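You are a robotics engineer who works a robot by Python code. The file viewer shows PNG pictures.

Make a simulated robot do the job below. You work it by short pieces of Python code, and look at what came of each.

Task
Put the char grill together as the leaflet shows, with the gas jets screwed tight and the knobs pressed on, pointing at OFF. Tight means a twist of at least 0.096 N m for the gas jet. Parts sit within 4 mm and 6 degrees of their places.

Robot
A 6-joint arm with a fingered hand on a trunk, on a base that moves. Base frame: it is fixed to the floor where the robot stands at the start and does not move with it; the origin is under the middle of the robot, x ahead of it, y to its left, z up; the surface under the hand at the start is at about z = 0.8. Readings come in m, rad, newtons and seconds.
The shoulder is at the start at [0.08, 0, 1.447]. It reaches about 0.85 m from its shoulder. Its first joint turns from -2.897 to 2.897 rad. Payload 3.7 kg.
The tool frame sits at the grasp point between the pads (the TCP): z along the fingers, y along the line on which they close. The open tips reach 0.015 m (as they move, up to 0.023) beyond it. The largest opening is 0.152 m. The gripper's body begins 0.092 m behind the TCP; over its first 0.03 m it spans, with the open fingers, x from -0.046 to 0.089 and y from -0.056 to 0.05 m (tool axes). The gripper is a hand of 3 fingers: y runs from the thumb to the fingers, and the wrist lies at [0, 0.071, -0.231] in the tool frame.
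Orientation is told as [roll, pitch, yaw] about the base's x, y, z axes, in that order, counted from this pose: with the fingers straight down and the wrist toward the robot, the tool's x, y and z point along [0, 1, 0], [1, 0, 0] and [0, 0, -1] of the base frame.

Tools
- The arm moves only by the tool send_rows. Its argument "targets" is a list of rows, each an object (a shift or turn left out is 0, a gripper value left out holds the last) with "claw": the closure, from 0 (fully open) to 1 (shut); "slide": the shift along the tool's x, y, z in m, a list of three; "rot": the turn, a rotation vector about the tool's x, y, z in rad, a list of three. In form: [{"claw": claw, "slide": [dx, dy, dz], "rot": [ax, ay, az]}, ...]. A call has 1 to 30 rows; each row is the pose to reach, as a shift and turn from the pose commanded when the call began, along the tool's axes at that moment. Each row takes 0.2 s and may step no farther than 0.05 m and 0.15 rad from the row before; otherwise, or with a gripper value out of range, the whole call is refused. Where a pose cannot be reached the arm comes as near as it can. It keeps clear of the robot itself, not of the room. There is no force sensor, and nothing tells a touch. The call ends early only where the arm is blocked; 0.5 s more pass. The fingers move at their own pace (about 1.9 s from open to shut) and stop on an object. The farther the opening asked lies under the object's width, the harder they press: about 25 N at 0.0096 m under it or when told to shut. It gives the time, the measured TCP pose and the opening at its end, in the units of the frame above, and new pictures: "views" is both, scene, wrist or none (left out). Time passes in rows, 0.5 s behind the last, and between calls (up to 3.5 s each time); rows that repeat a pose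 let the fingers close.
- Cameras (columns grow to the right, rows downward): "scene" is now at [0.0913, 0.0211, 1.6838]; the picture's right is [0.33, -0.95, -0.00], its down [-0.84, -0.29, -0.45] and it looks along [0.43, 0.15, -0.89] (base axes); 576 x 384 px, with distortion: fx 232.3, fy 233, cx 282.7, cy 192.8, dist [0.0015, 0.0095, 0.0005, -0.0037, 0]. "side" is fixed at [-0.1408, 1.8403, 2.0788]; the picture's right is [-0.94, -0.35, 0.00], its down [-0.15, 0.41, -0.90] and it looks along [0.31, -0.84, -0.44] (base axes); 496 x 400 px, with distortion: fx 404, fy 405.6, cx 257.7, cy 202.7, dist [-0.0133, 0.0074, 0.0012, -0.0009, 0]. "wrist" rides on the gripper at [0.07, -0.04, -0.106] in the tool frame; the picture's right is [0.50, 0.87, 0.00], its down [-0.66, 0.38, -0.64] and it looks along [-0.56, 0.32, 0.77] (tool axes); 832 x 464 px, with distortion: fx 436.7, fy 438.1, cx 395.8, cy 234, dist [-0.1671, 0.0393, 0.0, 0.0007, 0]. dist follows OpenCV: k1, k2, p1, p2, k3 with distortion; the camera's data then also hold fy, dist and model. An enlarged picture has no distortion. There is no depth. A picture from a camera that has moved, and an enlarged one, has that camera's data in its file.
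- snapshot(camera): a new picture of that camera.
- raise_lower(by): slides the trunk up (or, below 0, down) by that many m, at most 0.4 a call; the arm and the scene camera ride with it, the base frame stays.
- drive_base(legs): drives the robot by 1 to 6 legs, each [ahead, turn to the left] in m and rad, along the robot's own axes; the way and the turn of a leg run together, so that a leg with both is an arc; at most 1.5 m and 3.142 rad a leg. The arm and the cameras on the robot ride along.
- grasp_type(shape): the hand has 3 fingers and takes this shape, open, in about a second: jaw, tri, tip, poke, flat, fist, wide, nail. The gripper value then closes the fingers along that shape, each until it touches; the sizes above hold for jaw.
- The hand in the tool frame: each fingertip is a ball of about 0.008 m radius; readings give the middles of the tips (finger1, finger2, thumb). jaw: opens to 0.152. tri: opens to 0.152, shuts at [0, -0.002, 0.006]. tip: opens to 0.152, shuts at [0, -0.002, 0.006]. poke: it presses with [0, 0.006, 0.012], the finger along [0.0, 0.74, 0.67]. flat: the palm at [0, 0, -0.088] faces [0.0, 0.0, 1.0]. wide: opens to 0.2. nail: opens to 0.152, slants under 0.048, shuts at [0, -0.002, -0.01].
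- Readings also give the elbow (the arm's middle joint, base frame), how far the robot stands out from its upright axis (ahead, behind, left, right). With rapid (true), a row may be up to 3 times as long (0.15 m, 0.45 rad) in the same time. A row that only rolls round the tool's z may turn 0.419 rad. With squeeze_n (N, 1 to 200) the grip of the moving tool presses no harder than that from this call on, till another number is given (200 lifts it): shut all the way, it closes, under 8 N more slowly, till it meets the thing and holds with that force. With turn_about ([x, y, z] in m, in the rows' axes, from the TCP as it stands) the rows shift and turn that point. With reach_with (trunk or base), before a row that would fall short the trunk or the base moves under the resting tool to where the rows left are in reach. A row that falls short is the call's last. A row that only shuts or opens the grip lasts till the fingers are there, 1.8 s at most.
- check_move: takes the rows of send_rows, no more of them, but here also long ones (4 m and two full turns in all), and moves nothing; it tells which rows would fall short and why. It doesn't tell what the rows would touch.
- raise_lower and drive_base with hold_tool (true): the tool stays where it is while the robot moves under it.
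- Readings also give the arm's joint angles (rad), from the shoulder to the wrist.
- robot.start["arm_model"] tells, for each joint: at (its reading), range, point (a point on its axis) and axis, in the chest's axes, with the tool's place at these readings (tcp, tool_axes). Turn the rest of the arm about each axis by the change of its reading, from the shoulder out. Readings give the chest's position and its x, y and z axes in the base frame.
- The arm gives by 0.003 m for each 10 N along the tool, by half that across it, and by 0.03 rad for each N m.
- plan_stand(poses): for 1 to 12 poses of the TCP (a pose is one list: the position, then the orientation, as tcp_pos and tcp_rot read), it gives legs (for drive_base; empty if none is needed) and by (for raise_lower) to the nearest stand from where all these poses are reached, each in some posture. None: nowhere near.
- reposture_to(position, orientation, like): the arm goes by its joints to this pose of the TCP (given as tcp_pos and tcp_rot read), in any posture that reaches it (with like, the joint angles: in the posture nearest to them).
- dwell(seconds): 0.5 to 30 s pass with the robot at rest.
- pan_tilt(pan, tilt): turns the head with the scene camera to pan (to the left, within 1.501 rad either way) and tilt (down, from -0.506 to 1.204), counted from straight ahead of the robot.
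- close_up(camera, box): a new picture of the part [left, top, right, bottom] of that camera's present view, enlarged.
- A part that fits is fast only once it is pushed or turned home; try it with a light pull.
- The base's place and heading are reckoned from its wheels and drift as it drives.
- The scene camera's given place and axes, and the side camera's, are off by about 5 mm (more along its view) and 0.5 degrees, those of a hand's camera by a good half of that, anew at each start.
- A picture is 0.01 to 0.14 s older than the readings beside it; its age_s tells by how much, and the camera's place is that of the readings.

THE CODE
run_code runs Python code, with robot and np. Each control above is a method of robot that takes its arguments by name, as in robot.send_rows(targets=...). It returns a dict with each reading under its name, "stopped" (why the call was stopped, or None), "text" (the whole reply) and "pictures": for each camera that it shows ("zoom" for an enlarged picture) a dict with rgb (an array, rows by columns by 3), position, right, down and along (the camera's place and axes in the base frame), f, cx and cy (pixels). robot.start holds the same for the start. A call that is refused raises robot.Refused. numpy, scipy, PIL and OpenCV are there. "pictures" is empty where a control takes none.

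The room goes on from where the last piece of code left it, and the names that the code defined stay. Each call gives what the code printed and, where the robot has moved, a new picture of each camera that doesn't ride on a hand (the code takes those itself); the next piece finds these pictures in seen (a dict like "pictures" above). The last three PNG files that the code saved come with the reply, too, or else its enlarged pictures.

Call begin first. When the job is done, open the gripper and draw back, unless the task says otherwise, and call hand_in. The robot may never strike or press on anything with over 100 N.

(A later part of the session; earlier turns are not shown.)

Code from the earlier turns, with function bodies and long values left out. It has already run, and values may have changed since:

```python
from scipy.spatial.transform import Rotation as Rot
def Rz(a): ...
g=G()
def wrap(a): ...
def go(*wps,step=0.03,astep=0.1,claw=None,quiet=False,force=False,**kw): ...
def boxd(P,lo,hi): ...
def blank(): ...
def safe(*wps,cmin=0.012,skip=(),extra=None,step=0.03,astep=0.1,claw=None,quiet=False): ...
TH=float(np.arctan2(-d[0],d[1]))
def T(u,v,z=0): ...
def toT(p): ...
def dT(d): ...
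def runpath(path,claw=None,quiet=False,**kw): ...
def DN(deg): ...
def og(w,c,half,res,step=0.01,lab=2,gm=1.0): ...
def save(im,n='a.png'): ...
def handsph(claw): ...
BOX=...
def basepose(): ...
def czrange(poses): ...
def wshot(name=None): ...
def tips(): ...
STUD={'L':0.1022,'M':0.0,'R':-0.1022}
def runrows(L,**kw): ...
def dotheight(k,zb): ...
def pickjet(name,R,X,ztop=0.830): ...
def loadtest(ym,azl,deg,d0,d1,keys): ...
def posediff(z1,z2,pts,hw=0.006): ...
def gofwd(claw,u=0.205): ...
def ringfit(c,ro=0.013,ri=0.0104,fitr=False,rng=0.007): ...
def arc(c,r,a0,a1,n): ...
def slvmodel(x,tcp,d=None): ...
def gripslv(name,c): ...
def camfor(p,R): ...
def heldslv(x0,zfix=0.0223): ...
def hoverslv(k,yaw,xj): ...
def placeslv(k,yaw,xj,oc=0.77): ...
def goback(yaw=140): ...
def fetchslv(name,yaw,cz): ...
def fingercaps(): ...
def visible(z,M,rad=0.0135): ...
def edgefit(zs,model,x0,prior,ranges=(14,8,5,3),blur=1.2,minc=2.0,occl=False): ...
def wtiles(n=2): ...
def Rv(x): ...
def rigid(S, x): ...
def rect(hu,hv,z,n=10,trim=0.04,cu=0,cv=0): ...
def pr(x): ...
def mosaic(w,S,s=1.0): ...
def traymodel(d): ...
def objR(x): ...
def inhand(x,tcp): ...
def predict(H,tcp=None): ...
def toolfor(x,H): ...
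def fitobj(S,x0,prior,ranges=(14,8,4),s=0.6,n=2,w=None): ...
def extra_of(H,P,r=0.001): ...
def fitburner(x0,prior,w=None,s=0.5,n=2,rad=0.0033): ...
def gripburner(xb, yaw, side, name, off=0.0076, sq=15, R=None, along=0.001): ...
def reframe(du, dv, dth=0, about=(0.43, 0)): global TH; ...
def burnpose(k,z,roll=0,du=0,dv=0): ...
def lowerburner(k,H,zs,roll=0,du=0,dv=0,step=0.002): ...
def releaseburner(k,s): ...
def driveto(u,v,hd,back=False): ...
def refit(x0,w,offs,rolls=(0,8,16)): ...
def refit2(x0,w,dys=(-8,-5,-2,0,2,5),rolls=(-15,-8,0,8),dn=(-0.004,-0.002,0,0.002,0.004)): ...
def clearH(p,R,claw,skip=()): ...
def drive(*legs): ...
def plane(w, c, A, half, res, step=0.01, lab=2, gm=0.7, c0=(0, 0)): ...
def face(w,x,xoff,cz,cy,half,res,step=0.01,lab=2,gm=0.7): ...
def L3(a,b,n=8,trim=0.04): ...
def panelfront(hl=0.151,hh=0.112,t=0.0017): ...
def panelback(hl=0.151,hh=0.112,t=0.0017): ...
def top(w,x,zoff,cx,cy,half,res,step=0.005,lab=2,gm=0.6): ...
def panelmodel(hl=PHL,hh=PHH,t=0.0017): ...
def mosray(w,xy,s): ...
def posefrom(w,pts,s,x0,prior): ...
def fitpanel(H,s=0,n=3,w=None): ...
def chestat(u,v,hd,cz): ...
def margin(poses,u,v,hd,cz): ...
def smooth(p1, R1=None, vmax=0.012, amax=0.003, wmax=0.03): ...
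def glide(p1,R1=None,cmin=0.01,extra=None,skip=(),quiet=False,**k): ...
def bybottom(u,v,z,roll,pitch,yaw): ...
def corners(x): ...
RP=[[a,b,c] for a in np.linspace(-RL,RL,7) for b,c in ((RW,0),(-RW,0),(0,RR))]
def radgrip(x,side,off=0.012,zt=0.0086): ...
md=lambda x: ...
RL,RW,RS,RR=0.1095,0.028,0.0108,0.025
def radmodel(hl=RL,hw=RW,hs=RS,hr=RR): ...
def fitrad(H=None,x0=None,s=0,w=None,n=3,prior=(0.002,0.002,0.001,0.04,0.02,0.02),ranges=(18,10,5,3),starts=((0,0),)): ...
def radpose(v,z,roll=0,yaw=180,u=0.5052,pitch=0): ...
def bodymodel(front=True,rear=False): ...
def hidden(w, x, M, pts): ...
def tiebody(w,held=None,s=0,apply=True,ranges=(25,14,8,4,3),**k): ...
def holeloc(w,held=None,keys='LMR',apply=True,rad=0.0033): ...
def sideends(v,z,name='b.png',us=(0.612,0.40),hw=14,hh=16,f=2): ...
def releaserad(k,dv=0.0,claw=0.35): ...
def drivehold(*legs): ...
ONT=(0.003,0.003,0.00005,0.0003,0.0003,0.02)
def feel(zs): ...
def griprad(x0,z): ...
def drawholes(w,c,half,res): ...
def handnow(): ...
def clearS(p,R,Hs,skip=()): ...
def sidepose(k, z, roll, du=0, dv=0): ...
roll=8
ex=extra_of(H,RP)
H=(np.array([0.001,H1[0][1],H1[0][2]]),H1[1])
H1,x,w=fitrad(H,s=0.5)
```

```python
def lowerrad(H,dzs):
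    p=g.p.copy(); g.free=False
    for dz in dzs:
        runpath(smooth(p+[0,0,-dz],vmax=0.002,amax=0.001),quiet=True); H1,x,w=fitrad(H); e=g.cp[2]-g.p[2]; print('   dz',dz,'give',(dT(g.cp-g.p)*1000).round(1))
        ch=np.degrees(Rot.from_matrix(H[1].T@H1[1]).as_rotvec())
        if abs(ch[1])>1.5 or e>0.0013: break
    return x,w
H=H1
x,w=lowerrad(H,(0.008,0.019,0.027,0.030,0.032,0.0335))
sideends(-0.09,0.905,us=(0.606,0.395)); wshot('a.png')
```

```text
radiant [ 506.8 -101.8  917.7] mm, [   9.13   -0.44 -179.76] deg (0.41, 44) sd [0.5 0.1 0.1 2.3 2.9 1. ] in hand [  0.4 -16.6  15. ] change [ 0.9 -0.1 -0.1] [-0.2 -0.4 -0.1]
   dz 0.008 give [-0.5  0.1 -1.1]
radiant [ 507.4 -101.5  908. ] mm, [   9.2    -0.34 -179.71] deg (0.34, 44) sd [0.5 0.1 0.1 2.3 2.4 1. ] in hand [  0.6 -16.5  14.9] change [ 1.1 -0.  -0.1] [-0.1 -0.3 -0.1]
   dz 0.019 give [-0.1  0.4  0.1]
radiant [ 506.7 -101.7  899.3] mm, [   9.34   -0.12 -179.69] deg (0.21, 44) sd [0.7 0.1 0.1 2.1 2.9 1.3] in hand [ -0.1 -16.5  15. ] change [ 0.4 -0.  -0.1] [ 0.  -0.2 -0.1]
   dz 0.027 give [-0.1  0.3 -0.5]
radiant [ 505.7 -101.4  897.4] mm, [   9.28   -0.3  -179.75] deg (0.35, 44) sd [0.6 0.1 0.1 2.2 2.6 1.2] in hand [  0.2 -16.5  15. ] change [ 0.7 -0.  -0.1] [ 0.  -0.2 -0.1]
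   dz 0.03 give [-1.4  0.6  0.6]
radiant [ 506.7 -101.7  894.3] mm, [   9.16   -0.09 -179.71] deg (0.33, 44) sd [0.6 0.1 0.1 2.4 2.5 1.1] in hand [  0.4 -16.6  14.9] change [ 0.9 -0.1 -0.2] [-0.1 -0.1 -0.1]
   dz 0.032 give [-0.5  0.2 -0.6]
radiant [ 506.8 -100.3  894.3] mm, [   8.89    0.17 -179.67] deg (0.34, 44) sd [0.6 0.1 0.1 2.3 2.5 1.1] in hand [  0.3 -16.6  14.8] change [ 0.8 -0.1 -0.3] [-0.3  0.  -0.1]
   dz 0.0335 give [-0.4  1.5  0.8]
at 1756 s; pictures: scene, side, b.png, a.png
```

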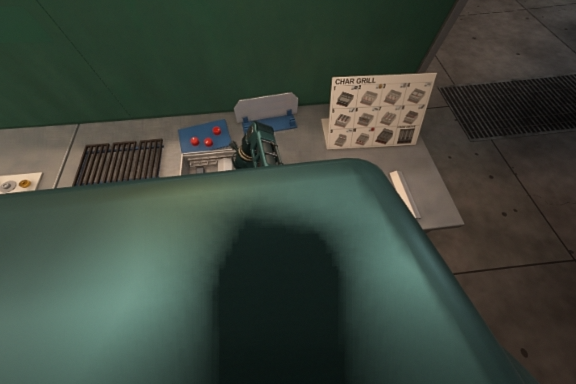

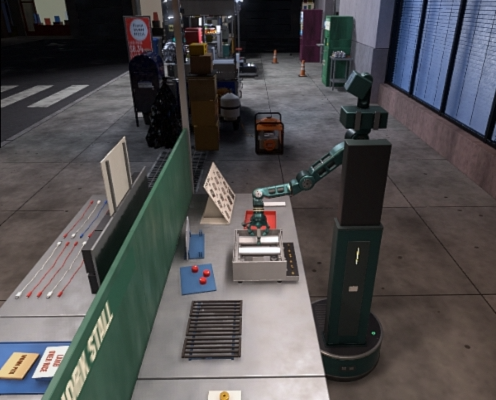

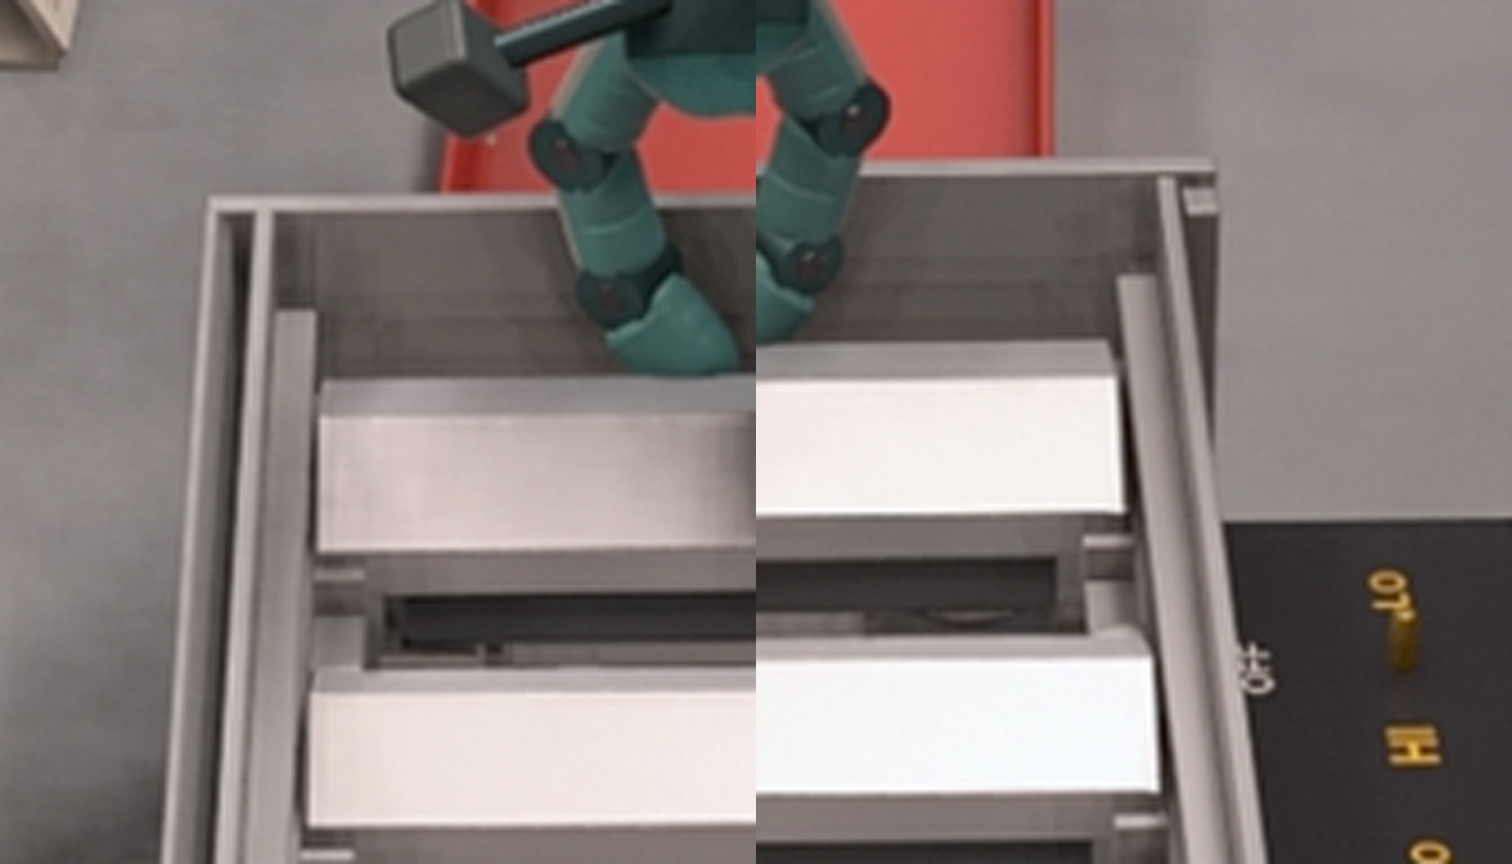

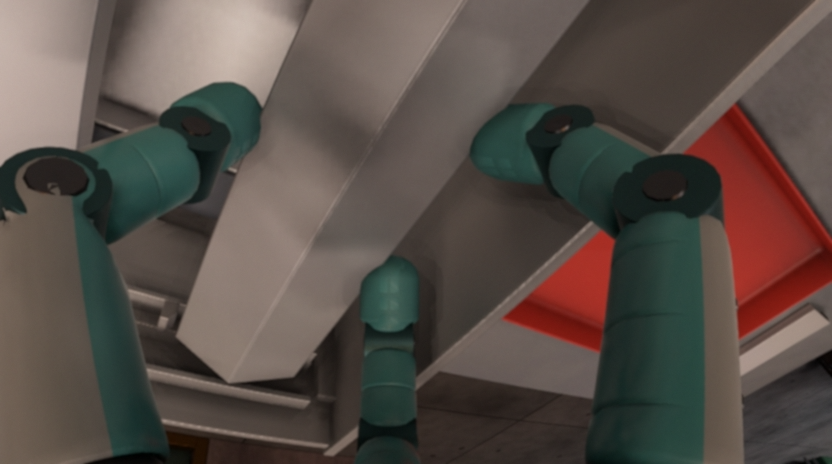

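```python
def releaserad(k,dv=0.0,claw=0.35):
    p=g.p+[0,0,0.001]; p2=p+Rz(TH)@[0,dv,0]
    runrows([(p,g.R,1.0),(p+(p2-p)*0.3,g.R,claw),(p+(p2-p)*0.7,g.R,claw),(p2,g.R,claw),(p2,g.R,claw),(p2,g.R,claw)]); g.free=True; print(tips())
    go((g.p+[0,0,0.02],None),step=0.004,quiet=True); go((g.p+Rz(TH)@[0,np.sign(dv)*0.02,0.04],None),step=0.01,quiet=True)
    _,x,w=fitrad(x0=radpose(STUD[k],0.8915,u=0.506),prior=(0.001,0.003,0.001,0.02,0.005,0.02),s=0.5)
    BOX['r'+k]=([0.396,STUD[k]-0.03,0.8],[0.616,STUD[k]+0.03,0.917]); return x,w
x,w=releaserad('R',0.004,0.44)
_,xm,_=fitrad(x0=radpose(0,0.8915,u=0.506),w=w,prior=(0.001,0.003,0.001,0.02,0.005,0.02))
sideends(-0.09,0.905,us=(0.606,0.395))
```

```text
tips [[44.1, 27.0, 6.1], [-43.2, 24.4, 5.6], [0.0, -51.8, 6.4]] circle c [ 1.2 -0.8] r 51.1 w 85.5
radiant [ 506.  -100.9  888.8] mm, [  0.24  -0.09 179.46] deg (0.02, 48) sd [0.4 0.1 0.3 2.7 3.6 1.6] in hand [-0.6 -1.9 82.7] 
radiant [506.    1.  889.9] mm, [  0.34   0.01 179.67] deg (0.09, 12) sd [1.  0.1 0.4 4.2 4.9 3. ] in hand [   0.1 -102.7   68.3]
at 1761 s; pictures: scene, side, a.png, b.png
```

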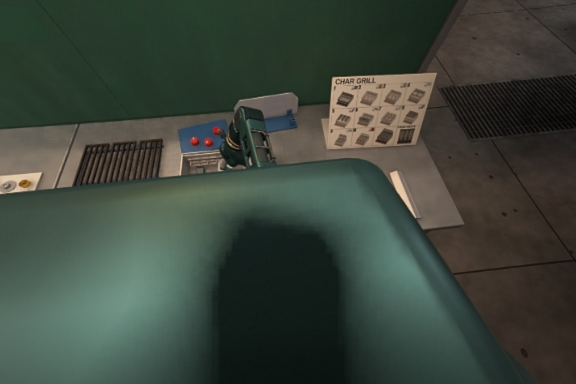

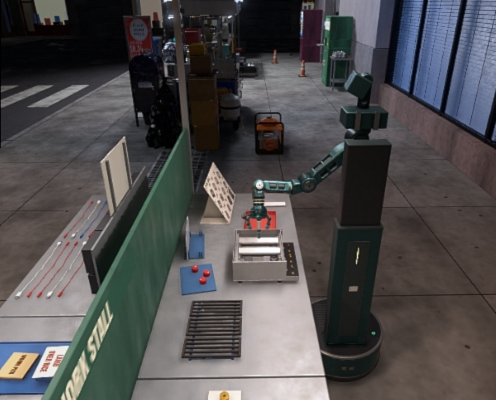

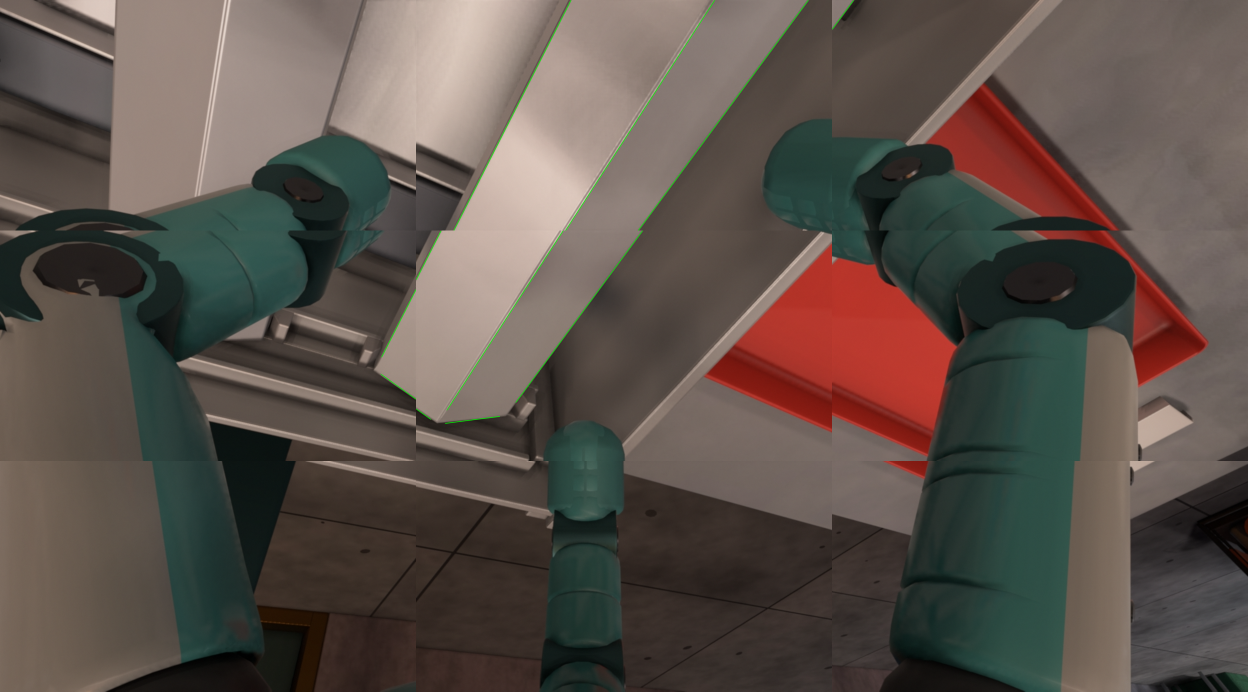

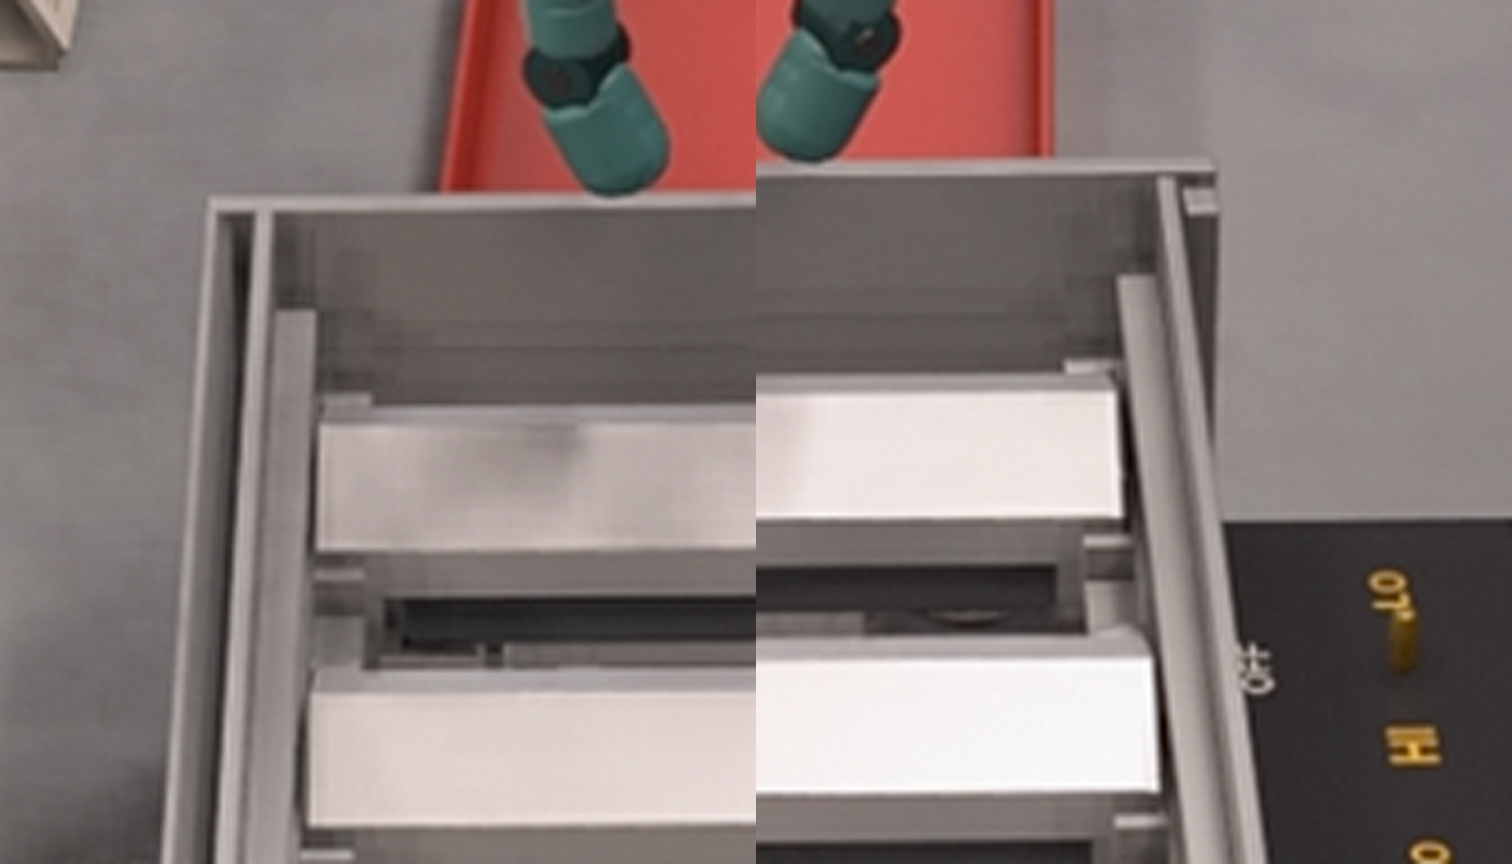

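```python
safe((T(0.44,-0.14,1.01),DN(-145)),claw=0.33,cmin=0.008)
print(basepose())
drive([0.53,0])
safe((T(0.43,-0.72,0.93),DN(-150)))
w=wtiles(3); save(w['rgb'],'b.png'); print(toT(w['position']))
save(og(w,(0.39,-0.73,0.812),(0.12,0.07),0.0003),'a.png')
```

```text
at T [ 0.4372 -0.1408  1.0094] yaw -145.2 d [-2.8 -0.8 -0.6] da [ 4. -7. -4.] w 0.1008 cz 1.4376
(array([-0.0074, -0.1308]), np.float64(-89.59528703817857))
base (array([-0.0043, -0.6609]), np.float64(-89.36610392012624)) stopped None tcp [ 0.443  -0.6695  1.0087]
at T [ 0.4311 -0.7203  0.9309] yaw -150.0 d [ 1.1 -0.3  0.9] da [ 5. -1. -1.] w 0.1008 cz 1.4379
[ 0.4971 -0.7616  1.0358]
at 1768 s; pictures: scene, side, b.png, a.png
```

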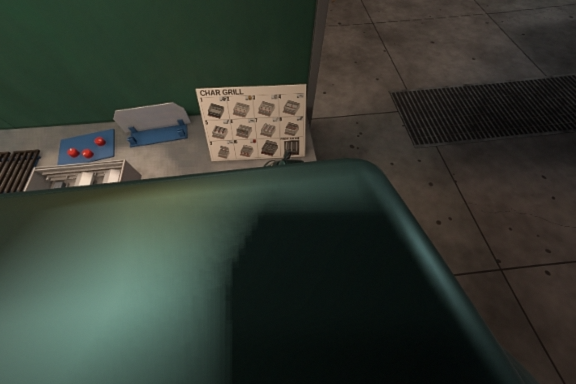

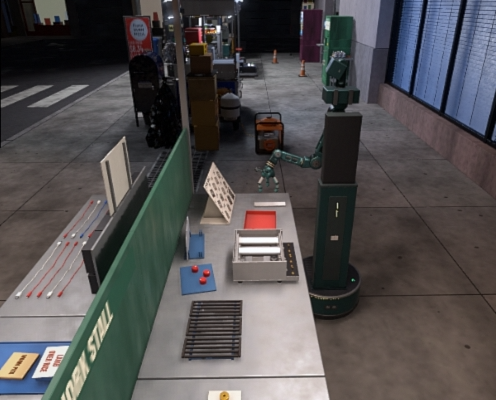

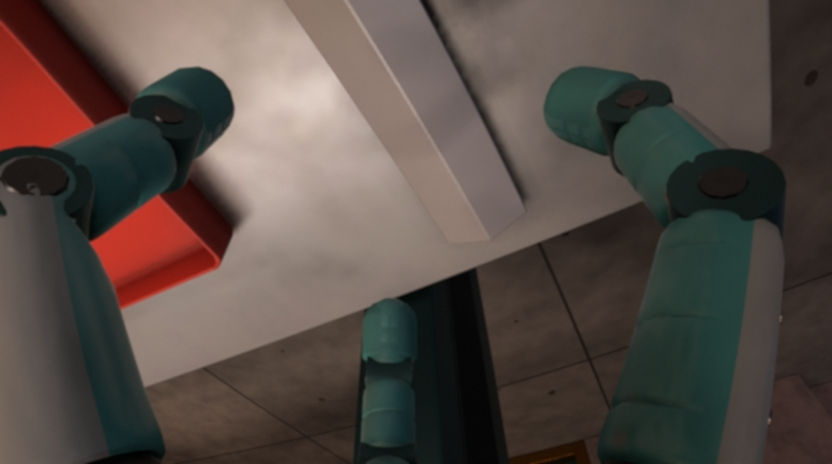

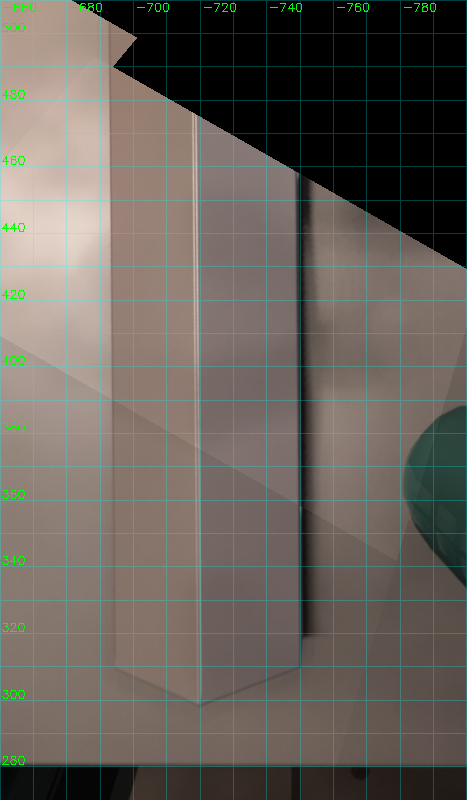

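```python
_,xB,_=fitrad(x0=np.r_[0.419,-0.7215,0.801,0,0,np.radians(180.5)],w=w,prior=ONT,ranges=(8,5,3))
yB=np.degrees(wrap(xB[5]-np.pi)); Rg=DN(-150+yB); xB[0]=0.419
pg=radgrip(xB,90+yB,off=0.013); print(czrange([(pg,Rg),(pg+[0,0,0.12],Rg)])[-4:])
p=pg.copy(); p[2]=0.86; safe((p,Rg)); wshot(); p[2]=0.823; go((p,Rg),step=0.007); wshot()
o=feel([0.819,0.817,0.8155,0.814,0.8125,0.811]); wshot('a.png')
```

```text
radiant [ 419.8 -721.6  801. ] mm, [ -0.     0.   180.83] deg (1.02, 49) sd [0.2 0.1 0.1 0.3 0.3 1.1] in hand [ -3.9  10.3 129.7] 
[(1.45, 0.42), (1.46, 0.43), (1.47, 0.44), (1.48, 0.46)]
at T [ 0.4172 -0.7067  0.8592] yaw -149.2 d [-1.6  1.9 -0.8] da [-2.  3. -0.] w 0.1008 cz 1.4378
at T [ 0.4191 -0.7085  0.8227] yaw -149.2 d [ 0.2  0.1 -0.3] da [-2.  3. -0.] w 0.1008 cz 1.4378
cmd 819.0 meas 819.4 give 0.4
cmd 817.0 meas 817.6 give 0.6
cmd 815.5 meas 815.9 give 0.4
cmd 814.0 meas 815.9 give 1.9
cmd 812.5 meas 815.7 give 3.2
at 1773 s; pictures: scene, side, a.png
```

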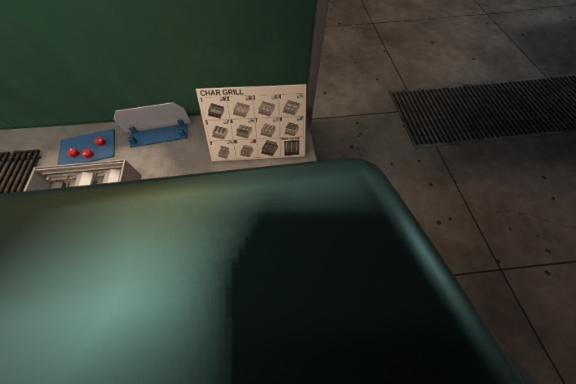

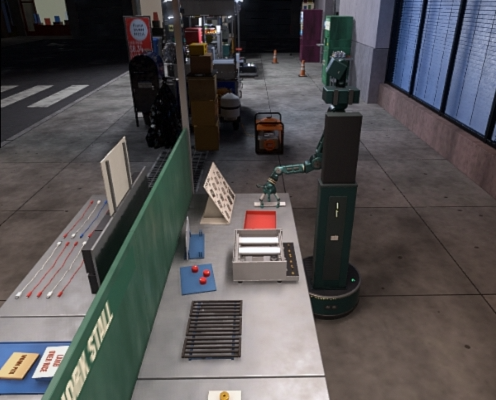

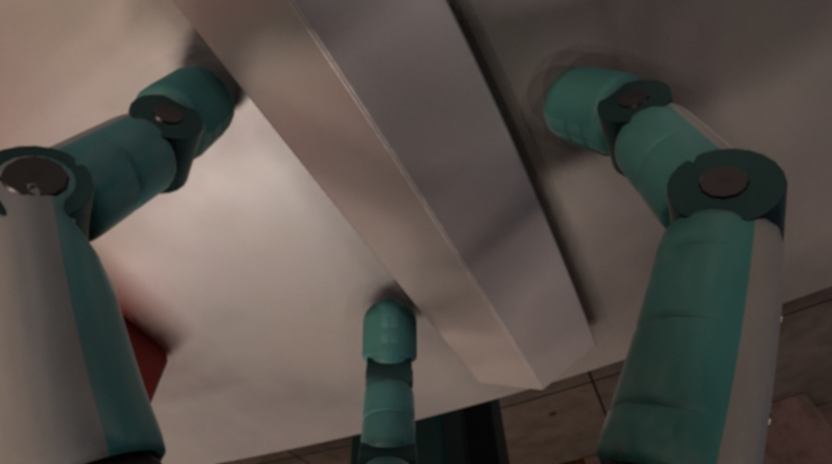

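```python
H=griprad(np.r_[0.419,-0.7245,0.801,0,0,xB[5]],0.8148)
```

```text
tips [[42.0, 24.1, 6.4], [-32.3, 18.4, 4.2], [0.1, -38.8, 5.0]] circle c [6.3 2.5] r 41.7 w 68.8
radiant [ 416.5 -723.1  800.3] mm, [ -2.58   0.46 181.18] deg (0.12, 44) sd [0.7 0.1 0.1 2.3 2.6 0.7] in hand [11.5  9.3 15.7] 
radiant [ 415.9 -723.1  807.8] mm, [  -3.3     0.67 -178.72] deg (0.11, 43) sd [0.6 0.1 0.2 2.2 2.6 0.9] in hand [11.3 10.4 16.3] change [-0.2  1.1  0.5] [-0.5  0.2  0.1]
tips [[42.0, 24.1, 6.4], [-31.3, 17.9, 5.0], [0.1, -38.8, 5.0]] circle c [7. 2.] r 41.4 w 68.2
radiant [ 415.9 -723.3  808. ] mm, [  -3.34    0.72 -178.73] deg (0.09, 43) sd [0.6 0.1 0.1 2.2 2.5 0.8] in hand [11.2 10.6 16.2] change [-0.1  0.2 -0. ] [-0.   0.1 -0. ]
at 1782 s; pictures: scene, side, a.png
```

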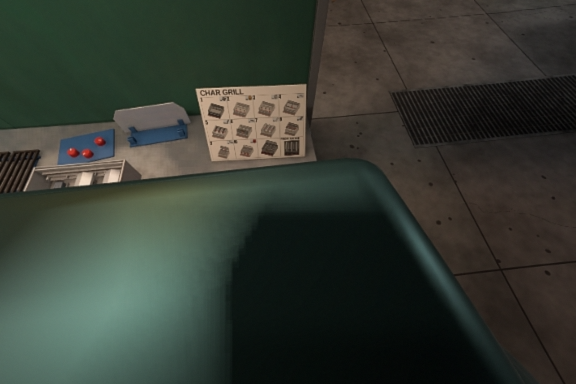

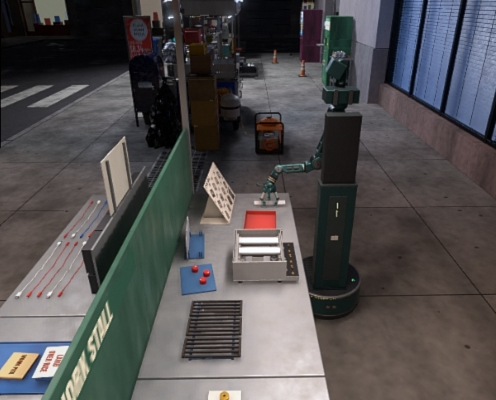

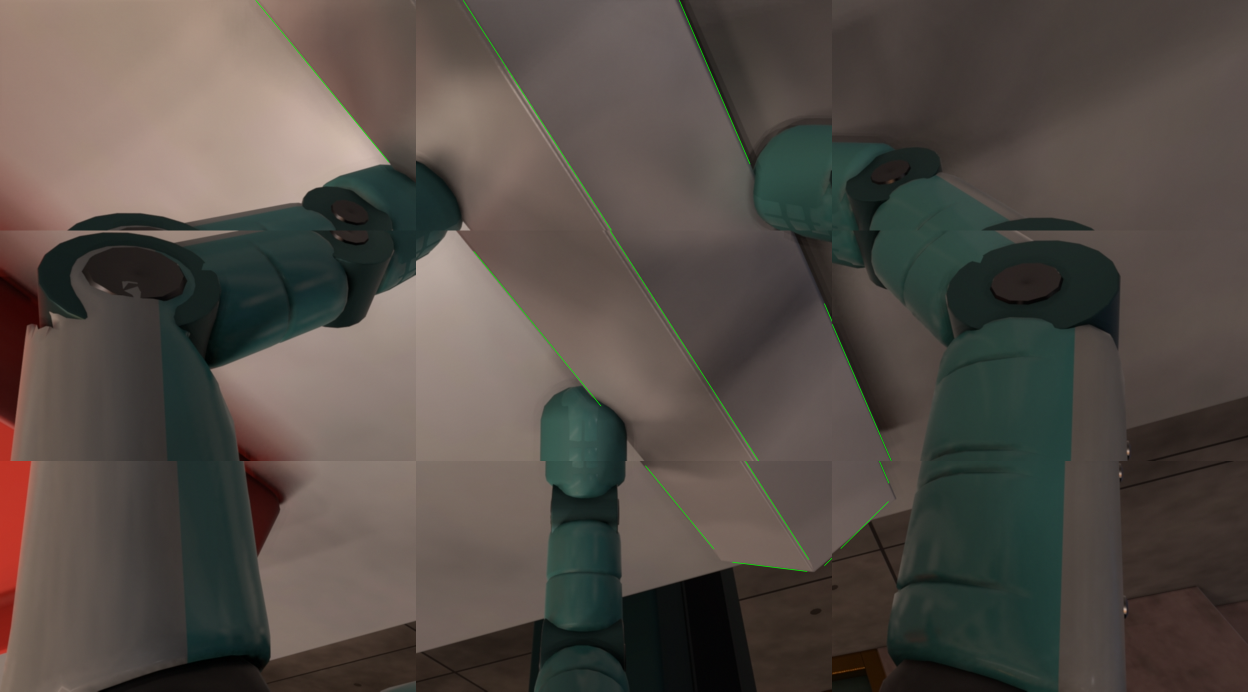

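```python
ex=extra_of(H,RP)
glide(g.p+[0,0,0.12],extra=ex,skip=('table',),vmax=0.015,quiet=True)
glide(T(0.48,-0.84,1.0),DN(-150),extra=ex,vmax=0.015)
drive([-0.86,0]); print(tips())
H1,x,w=fitrad(H,s=0.5)
save(drawholes(w,(0.49,0.102,0.8857),(0.1,0.06),0.0002),'b.png')
```

```text
at T [ 0.4793 -0.8399  1.0008] yaw -149.7 d [-0.7  0.1  0.8] da [-5.  5.  5.] w 0.0682 cz 1.4372
base (array([-0.0011,  0.1904]), np.float64(-90.16824483330939)) stopped None tcp [0.4779 0.0054 0.9998]
tips [[42.0, 24.1, 6.4], [-31.1, 17.8, 4.9], [0.6, -37.4, 4.9]] circle c [7. 3.] r 40.9 w 67.7
radiant [478.5 -10.4 984.9] mm, [  -1.32   -0.24 -179.74] deg (0.28, 42) sd [0.5 0.1 0.2 2.2 2.5 0.8] in hand [13.2  7.6 15.4] change [ 2.  -3.  -0.9] [ 1.5 -0.8  0.1]
at 1793 s; pictures: scene, side, a.png, b.png
```

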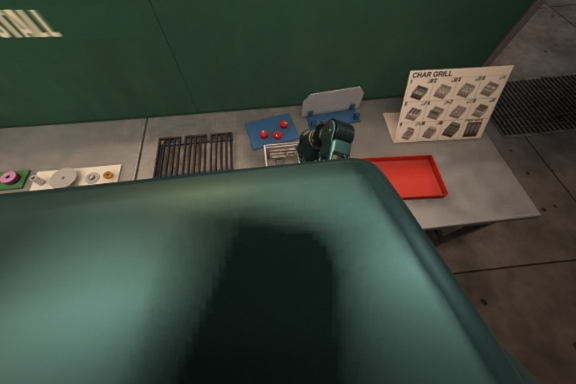

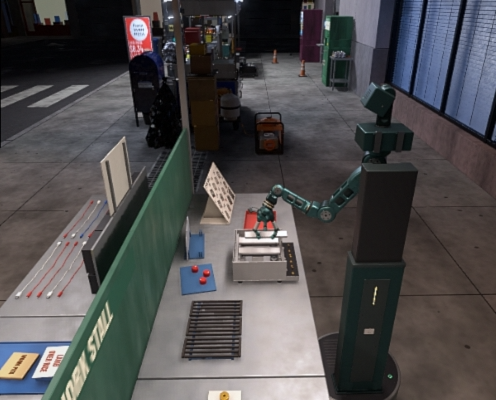

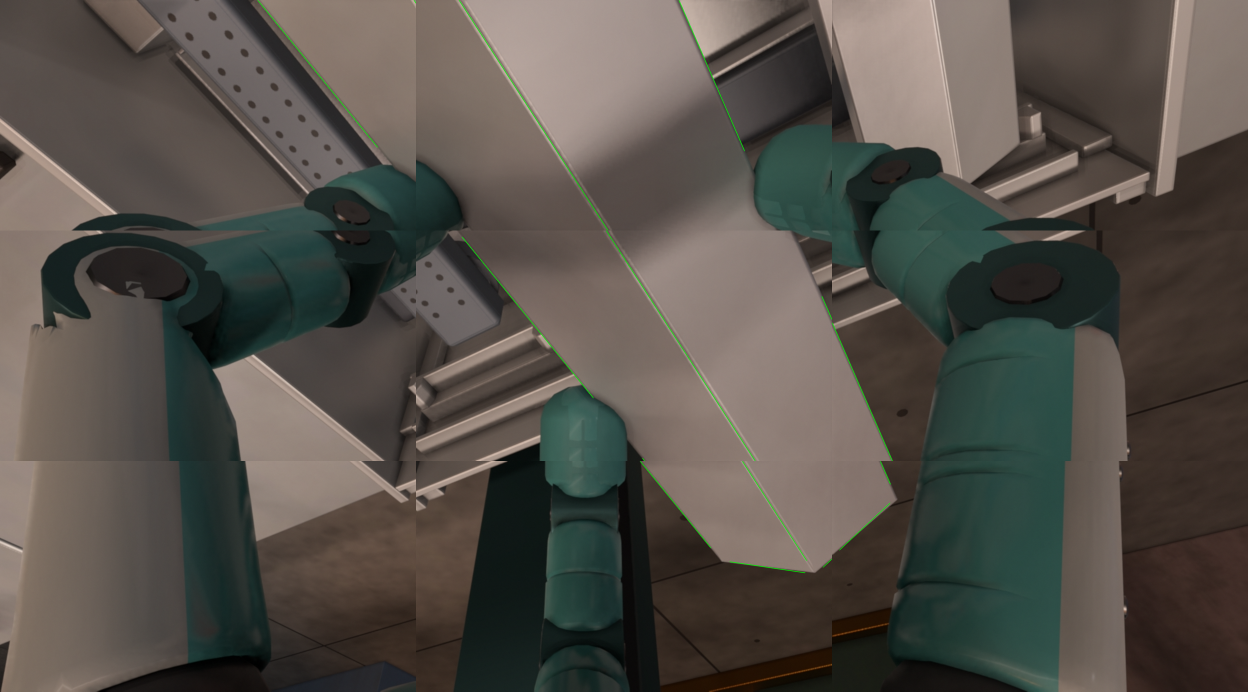

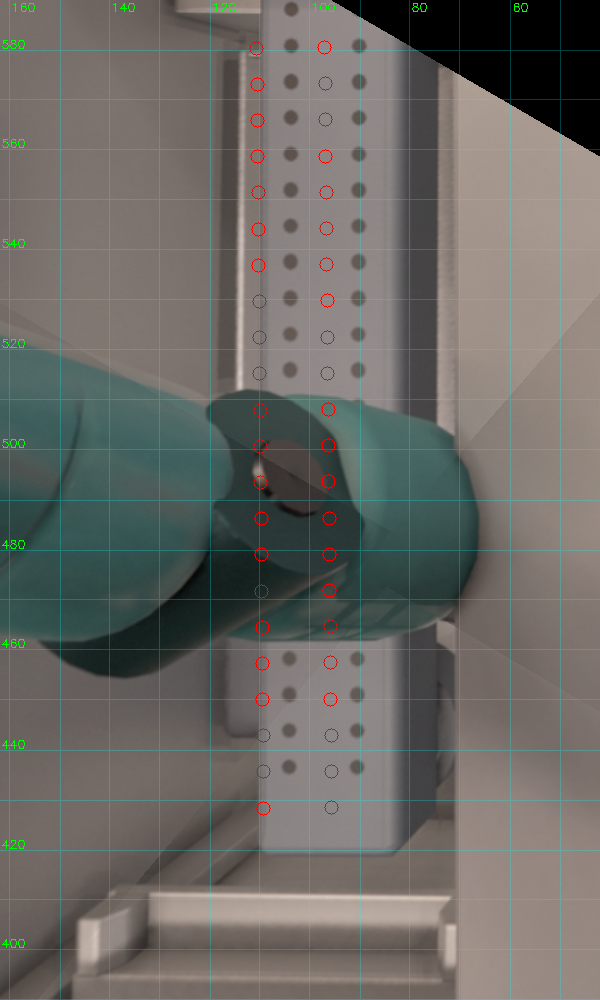

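```python
reframe(0.008,-0.0052,-0.64,about=(0.4284,0.1025))
H=H1; x=predict(H,w['tcp']); holeloc(w,(x,RP),keys='L')
for ro in (6,8,10):
    xt=sidepose('L',0.8915,ro); p,R=toolfor(xt,H); print(ro,pr(xt),dT(R[:,2]).round(3),clearS(p,R,handnow()),clearS(p+Rz(TH)@[0,-0.004,0.001],R,handsph(0.44))[:1])
roll=9; ex=extra_of(H,RP); print(czrange([toolfor(sidepose('L',z,roll),H) for z in (0.8915,0.96)])[-6:])
glide(*toolfor(sidepose('L',0.96,roll),H),extra=ex,cmin=0.005)
H1,x,w=fitrad(H)
glide(*toolfor(sidepose('L',0.9245,roll),H),cmin=0.003,vmax=0.006)
H1,x,w=fitrad(H,s=0.5); print(pr(sidepose('L',0.9245,roll)))
sideends(0.10,0.93,us=(0.606,0.395))
```

```text
holeloc shift [-0.2  0.6 -0.7] rot -0.03 n [np.int64(22)] res 0.03
6 [506.  102.  894.4] mm, [ -6.   0. 180.] deg [ 0.     0.072 -0.997] [('wallL', (0.6, 13)), ('bL', (15.1, 5)), ('rM', (17.9, 7))] [('wallL', (0.5, 13))]
8 [506.  101.9 895.4] mm, [ -8.   0. 180.] deg [ 0.     0.107 -0.994] [('wallL', (2.9, 13)), ('bL', (15.3, 5)), ('rM', (16.2, 7))] [('wallL', (3.1, 13))]
10 [506.  101.8 896.4] mm, [-10.   0. 180.] deg [ 0.     0.141 -0.99 ] [('wallL', (5.5, 13)), ('rM', (14.6, 7)), ('bL', (15.4, 5))] [('wallL', (5.0, 12))]
[(1.43, 0.44), (1.44, 0.46), (1.45, 0.47), (1.46, 0.49), (1.47, 0.51), (1.48, 0.53)]
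at T [0.505  0.1135 0.9811] yaw -150.8 d [-1.2 -1.5 -0.4] da [ 1. -0. -0.] w 0.0675 cz 1.438
radiant [506.1 101.  964.2] mm, [ -8.84  -0.06 180.04] deg (0.12, 42) sd [0.5 0.1 0.1 2.  2.3 1. ] in hand [13.4  7.4 15.3] change [ 0.3 -0.2 -0.1] [ 0.2 -0.1  0. ]
at T [0.5062 0.1143 0.9456] yaw -150.9 d [ 0.  -0.7 -0.4] da [-3.  1. -1.] w 0.0675 cz 1.438
radiant [506.2 101.3 929.1] mm, [ -8.83  -0.07 180.06] deg (0.06, 42) sd [0.5 0.1 0.1 2.  2.2 1. ] in hand [13.5  7.4 15.2] change [ 0.3 -0.2 -0.1] [ 0.1 -0.1  0.1]
[506.  101.9 928.9] mm, [ -9.   0. 180.] deg
at 1799 s; pictures: scene, side, a.png, b.png
```

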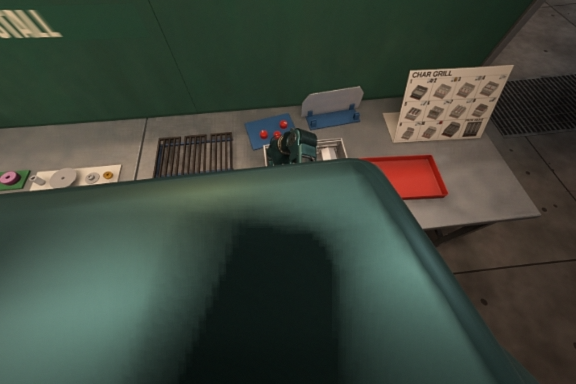

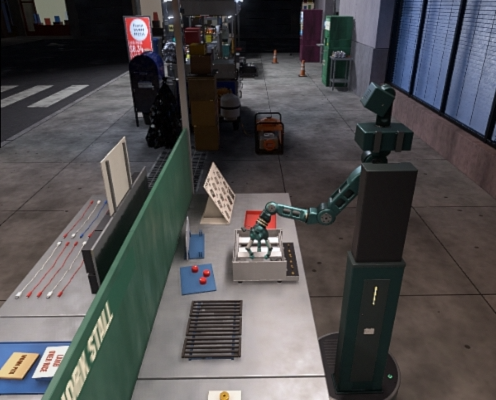

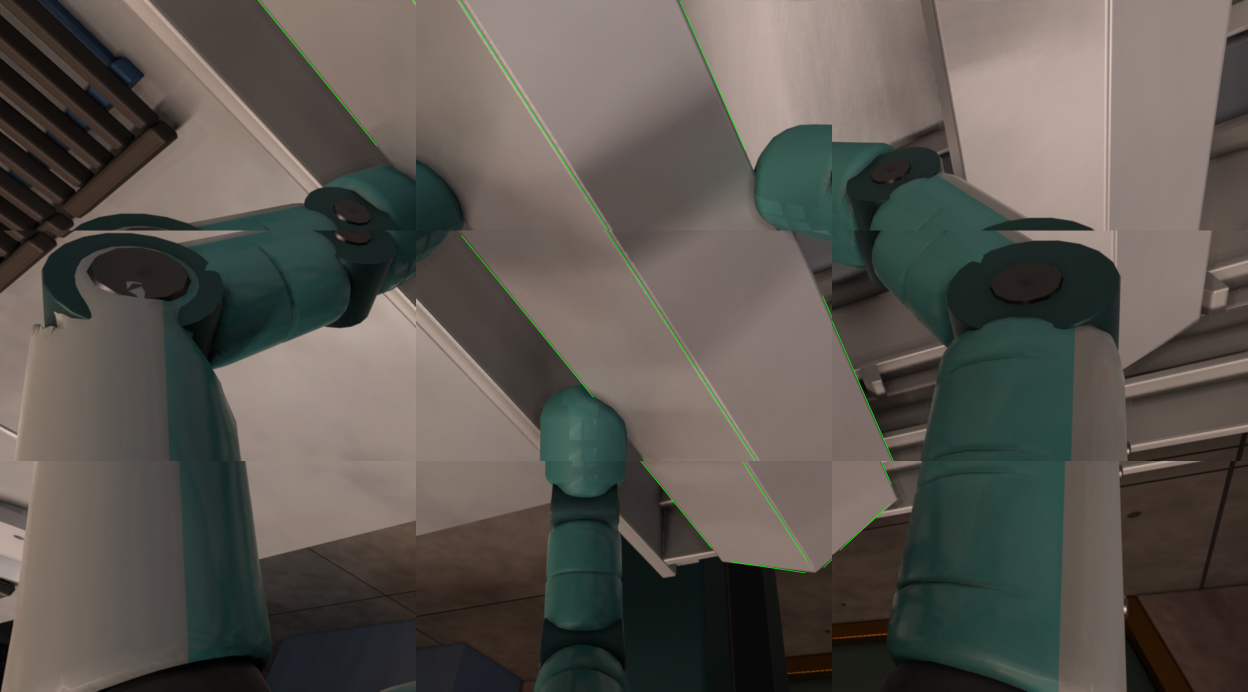

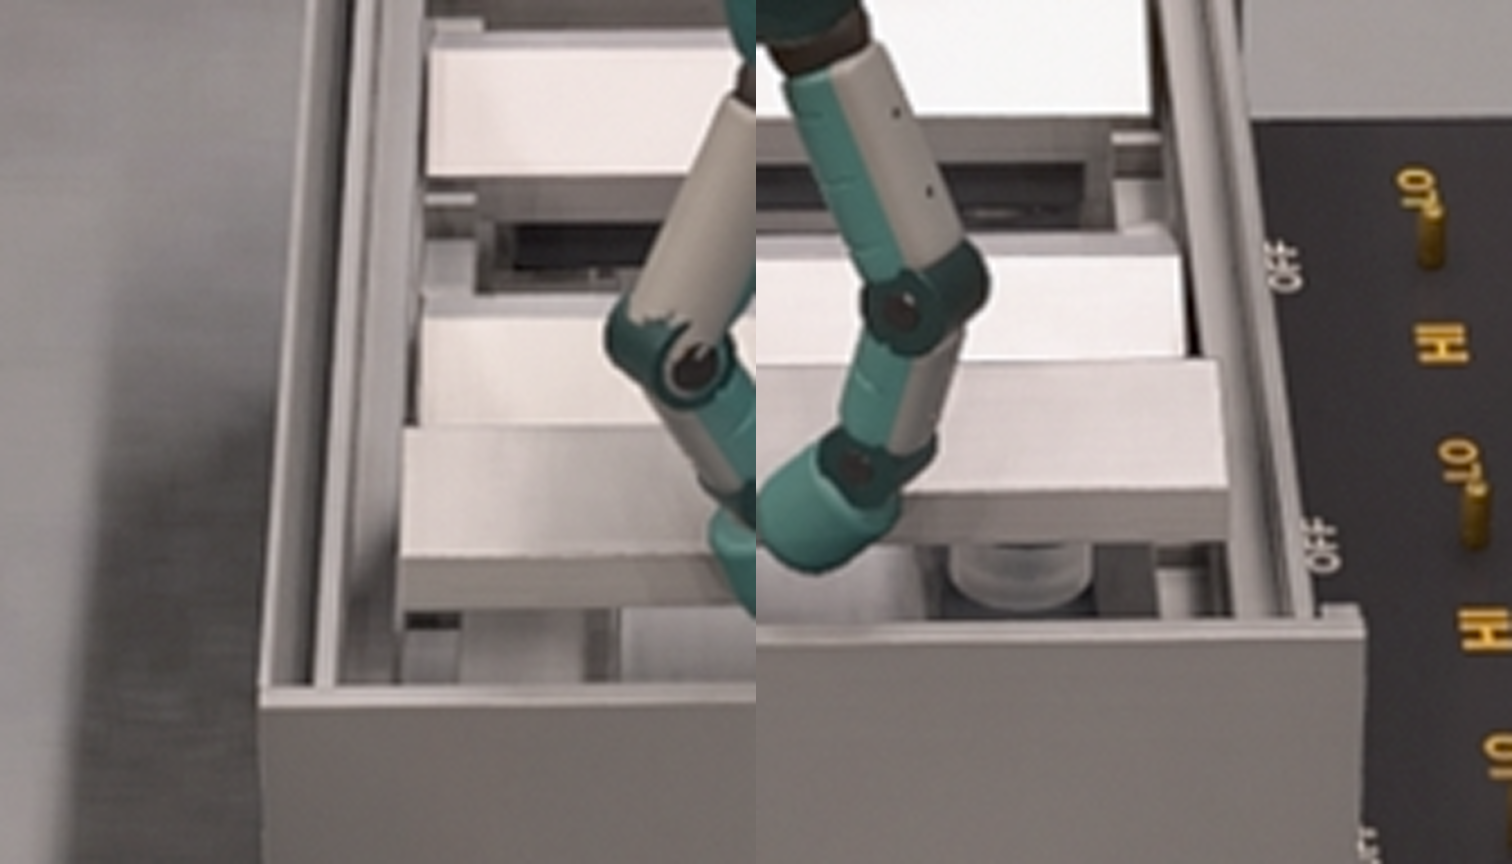

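```python
glide(g.p+Rz(TH)@[0.0007,0.0006,0],cmin=0.002,vmax=0.002,quiet=True)
H=H1
x,w=lowerrad(H,(0.009,0.020,0.028,0.031,0.033,0.0345))
sideends(0.10,0.92,us=(0.606,0.395)); wshot('a.png')
```

```text
radiant [507.  102.2 921. ] mm, [ -8.81  -0.1  179.96] deg (0.1, 41) sd [0.5 0.1 0.1 2.  2.3 1.1] in hand [13.3  7.7 15.2] change [-0.1  0.2 -0. ] [ 0. -0.  0.]
   dz 0.009 give [0.5 0.5 0.9]
radiant [506.1 102.  908.7] mm, [ -8.83  -0.04 179.99] deg (0.24, 42) sd [0.6 0.1 0.1 2.1 2.5 1.2] in hand [13.5  7.4 15.2] change [ 0.  -0.1  0. ] [-0.  0. -0.]
   dz 0.02 give [-0.8  0.2 -0.3]
radiant [506.  101.3 902.7] mm, [ -8.87   0.01 179.95] deg (0.42, 42) sd [0.6 0.1 0.1 2.2 2.8 1.3] in hand [13.5  7.4 15.3] change [-0.  -0.1  0.1] [-0.   0.1 -0. ]
   dz 0.028 give [-0.8 -0.5  1.6]
at 1805 s; pictures: scene, side, b.png, a.png
```

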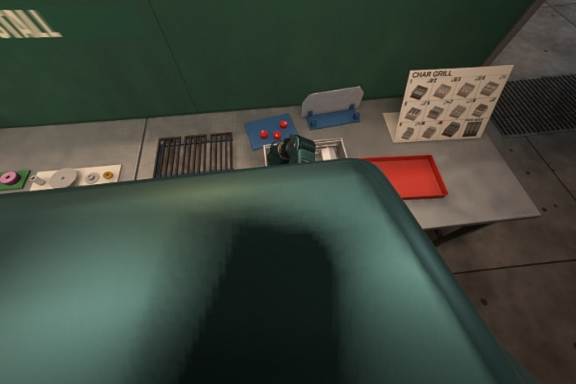

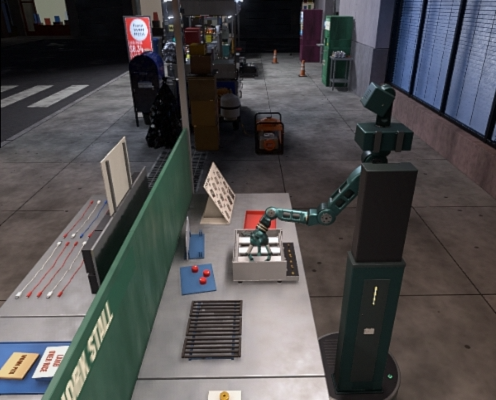

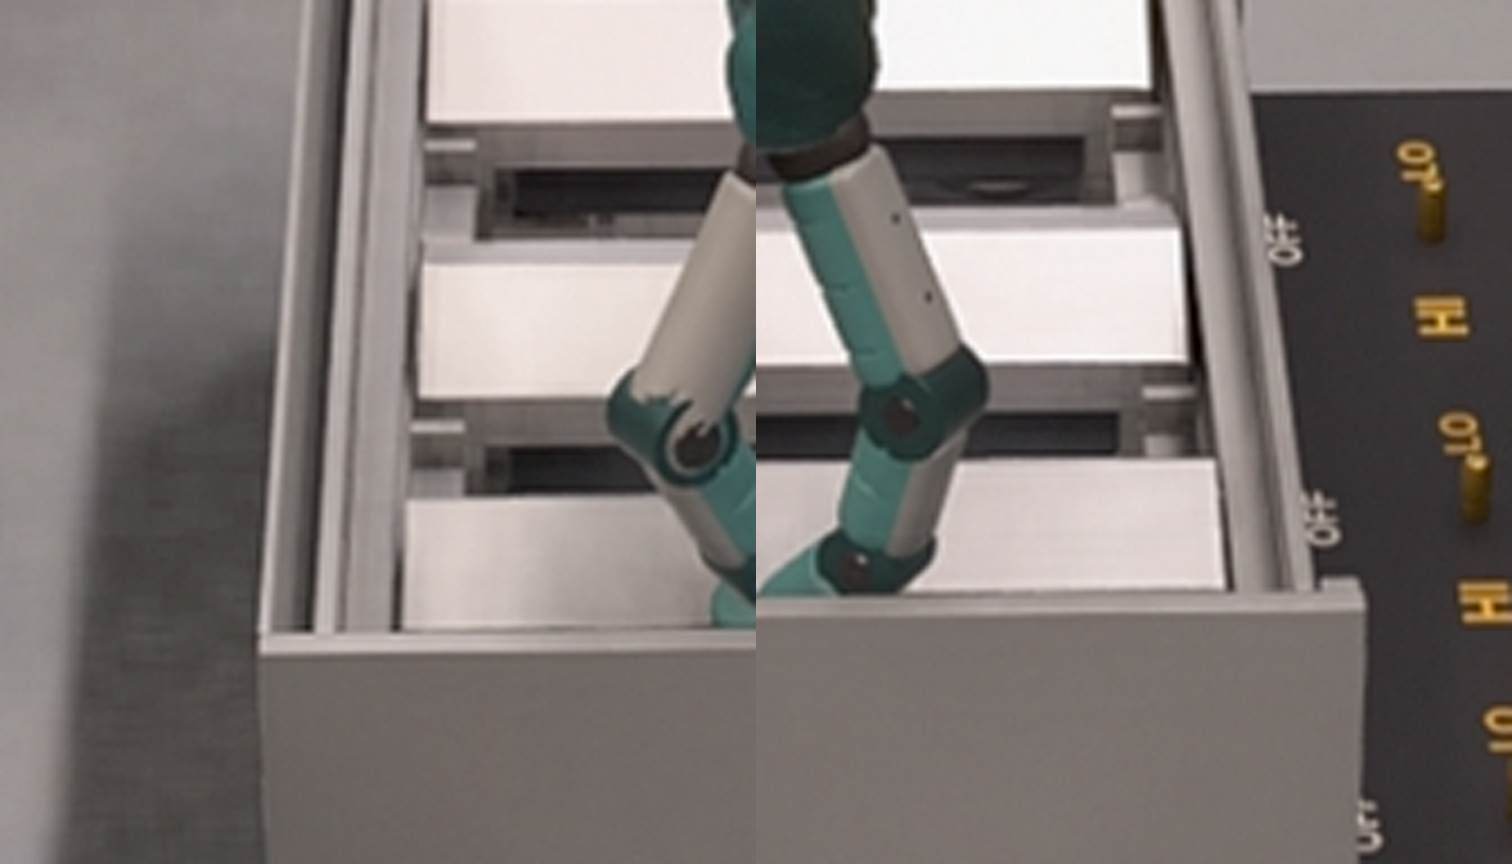

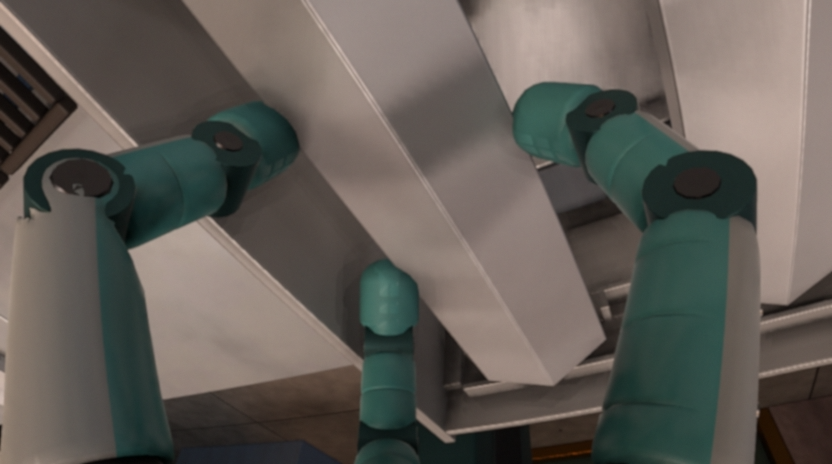

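```python
x,w=lowerrad(H,(0.002,0.004,0.006,0.0075)); blank()
```

```text
radiant [505.  101.9 899.8] mm, [ -8.83   0.04 179.92] deg (0.15, 42) sd [0.5 0.1 0.1 2.  2.3 1. ] in hand [13.   8.2 15.3] change [-0.4  0.7  0. ] [-0.   0.1 -0. ]
   dz 0.002 give [-0.9  0.1  0.8]
radiant [504.9 101.3 897.4] mm, [ -8.82  -0.09 179.73] deg (0.11, 43) sd [0.5 0.1 0.1 2.  2.3 1.1] in hand [13.1  8.1 15.2] change [-0.4  0.7  0. ] [ 0.   0.1 -0.2]
   dz 0.004 give [-1.  -0.5  0.3]
radiant [505.  101.5 895.9] mm, [ -8.76  -0.23 179.73] deg (0.14, 42) sd [0.5 0.1 0.1 2.  2.3 1. ] in hand [13.2  8.  15.3] change [-0.3  0.5  0. ] [-0.  -0.1 -0.2]
   dz 0.006 give [-1.2 -0.2  0.8]
radiant [506.1 101.7 895.2] mm, [ -8.57   0.12 179.61] deg (0.1, 42) sd [0.5 0.1 0.1 2.  2.3 1. ] in hand [13.3  7.8 15.2] change [-0.2  0.4 -0. ] [ 0.1  0.1 -0.3]
   dz 0.0075 give [-0.3 -0.   1.6]
at 1808 s; pictures: scene, side, a.png
```

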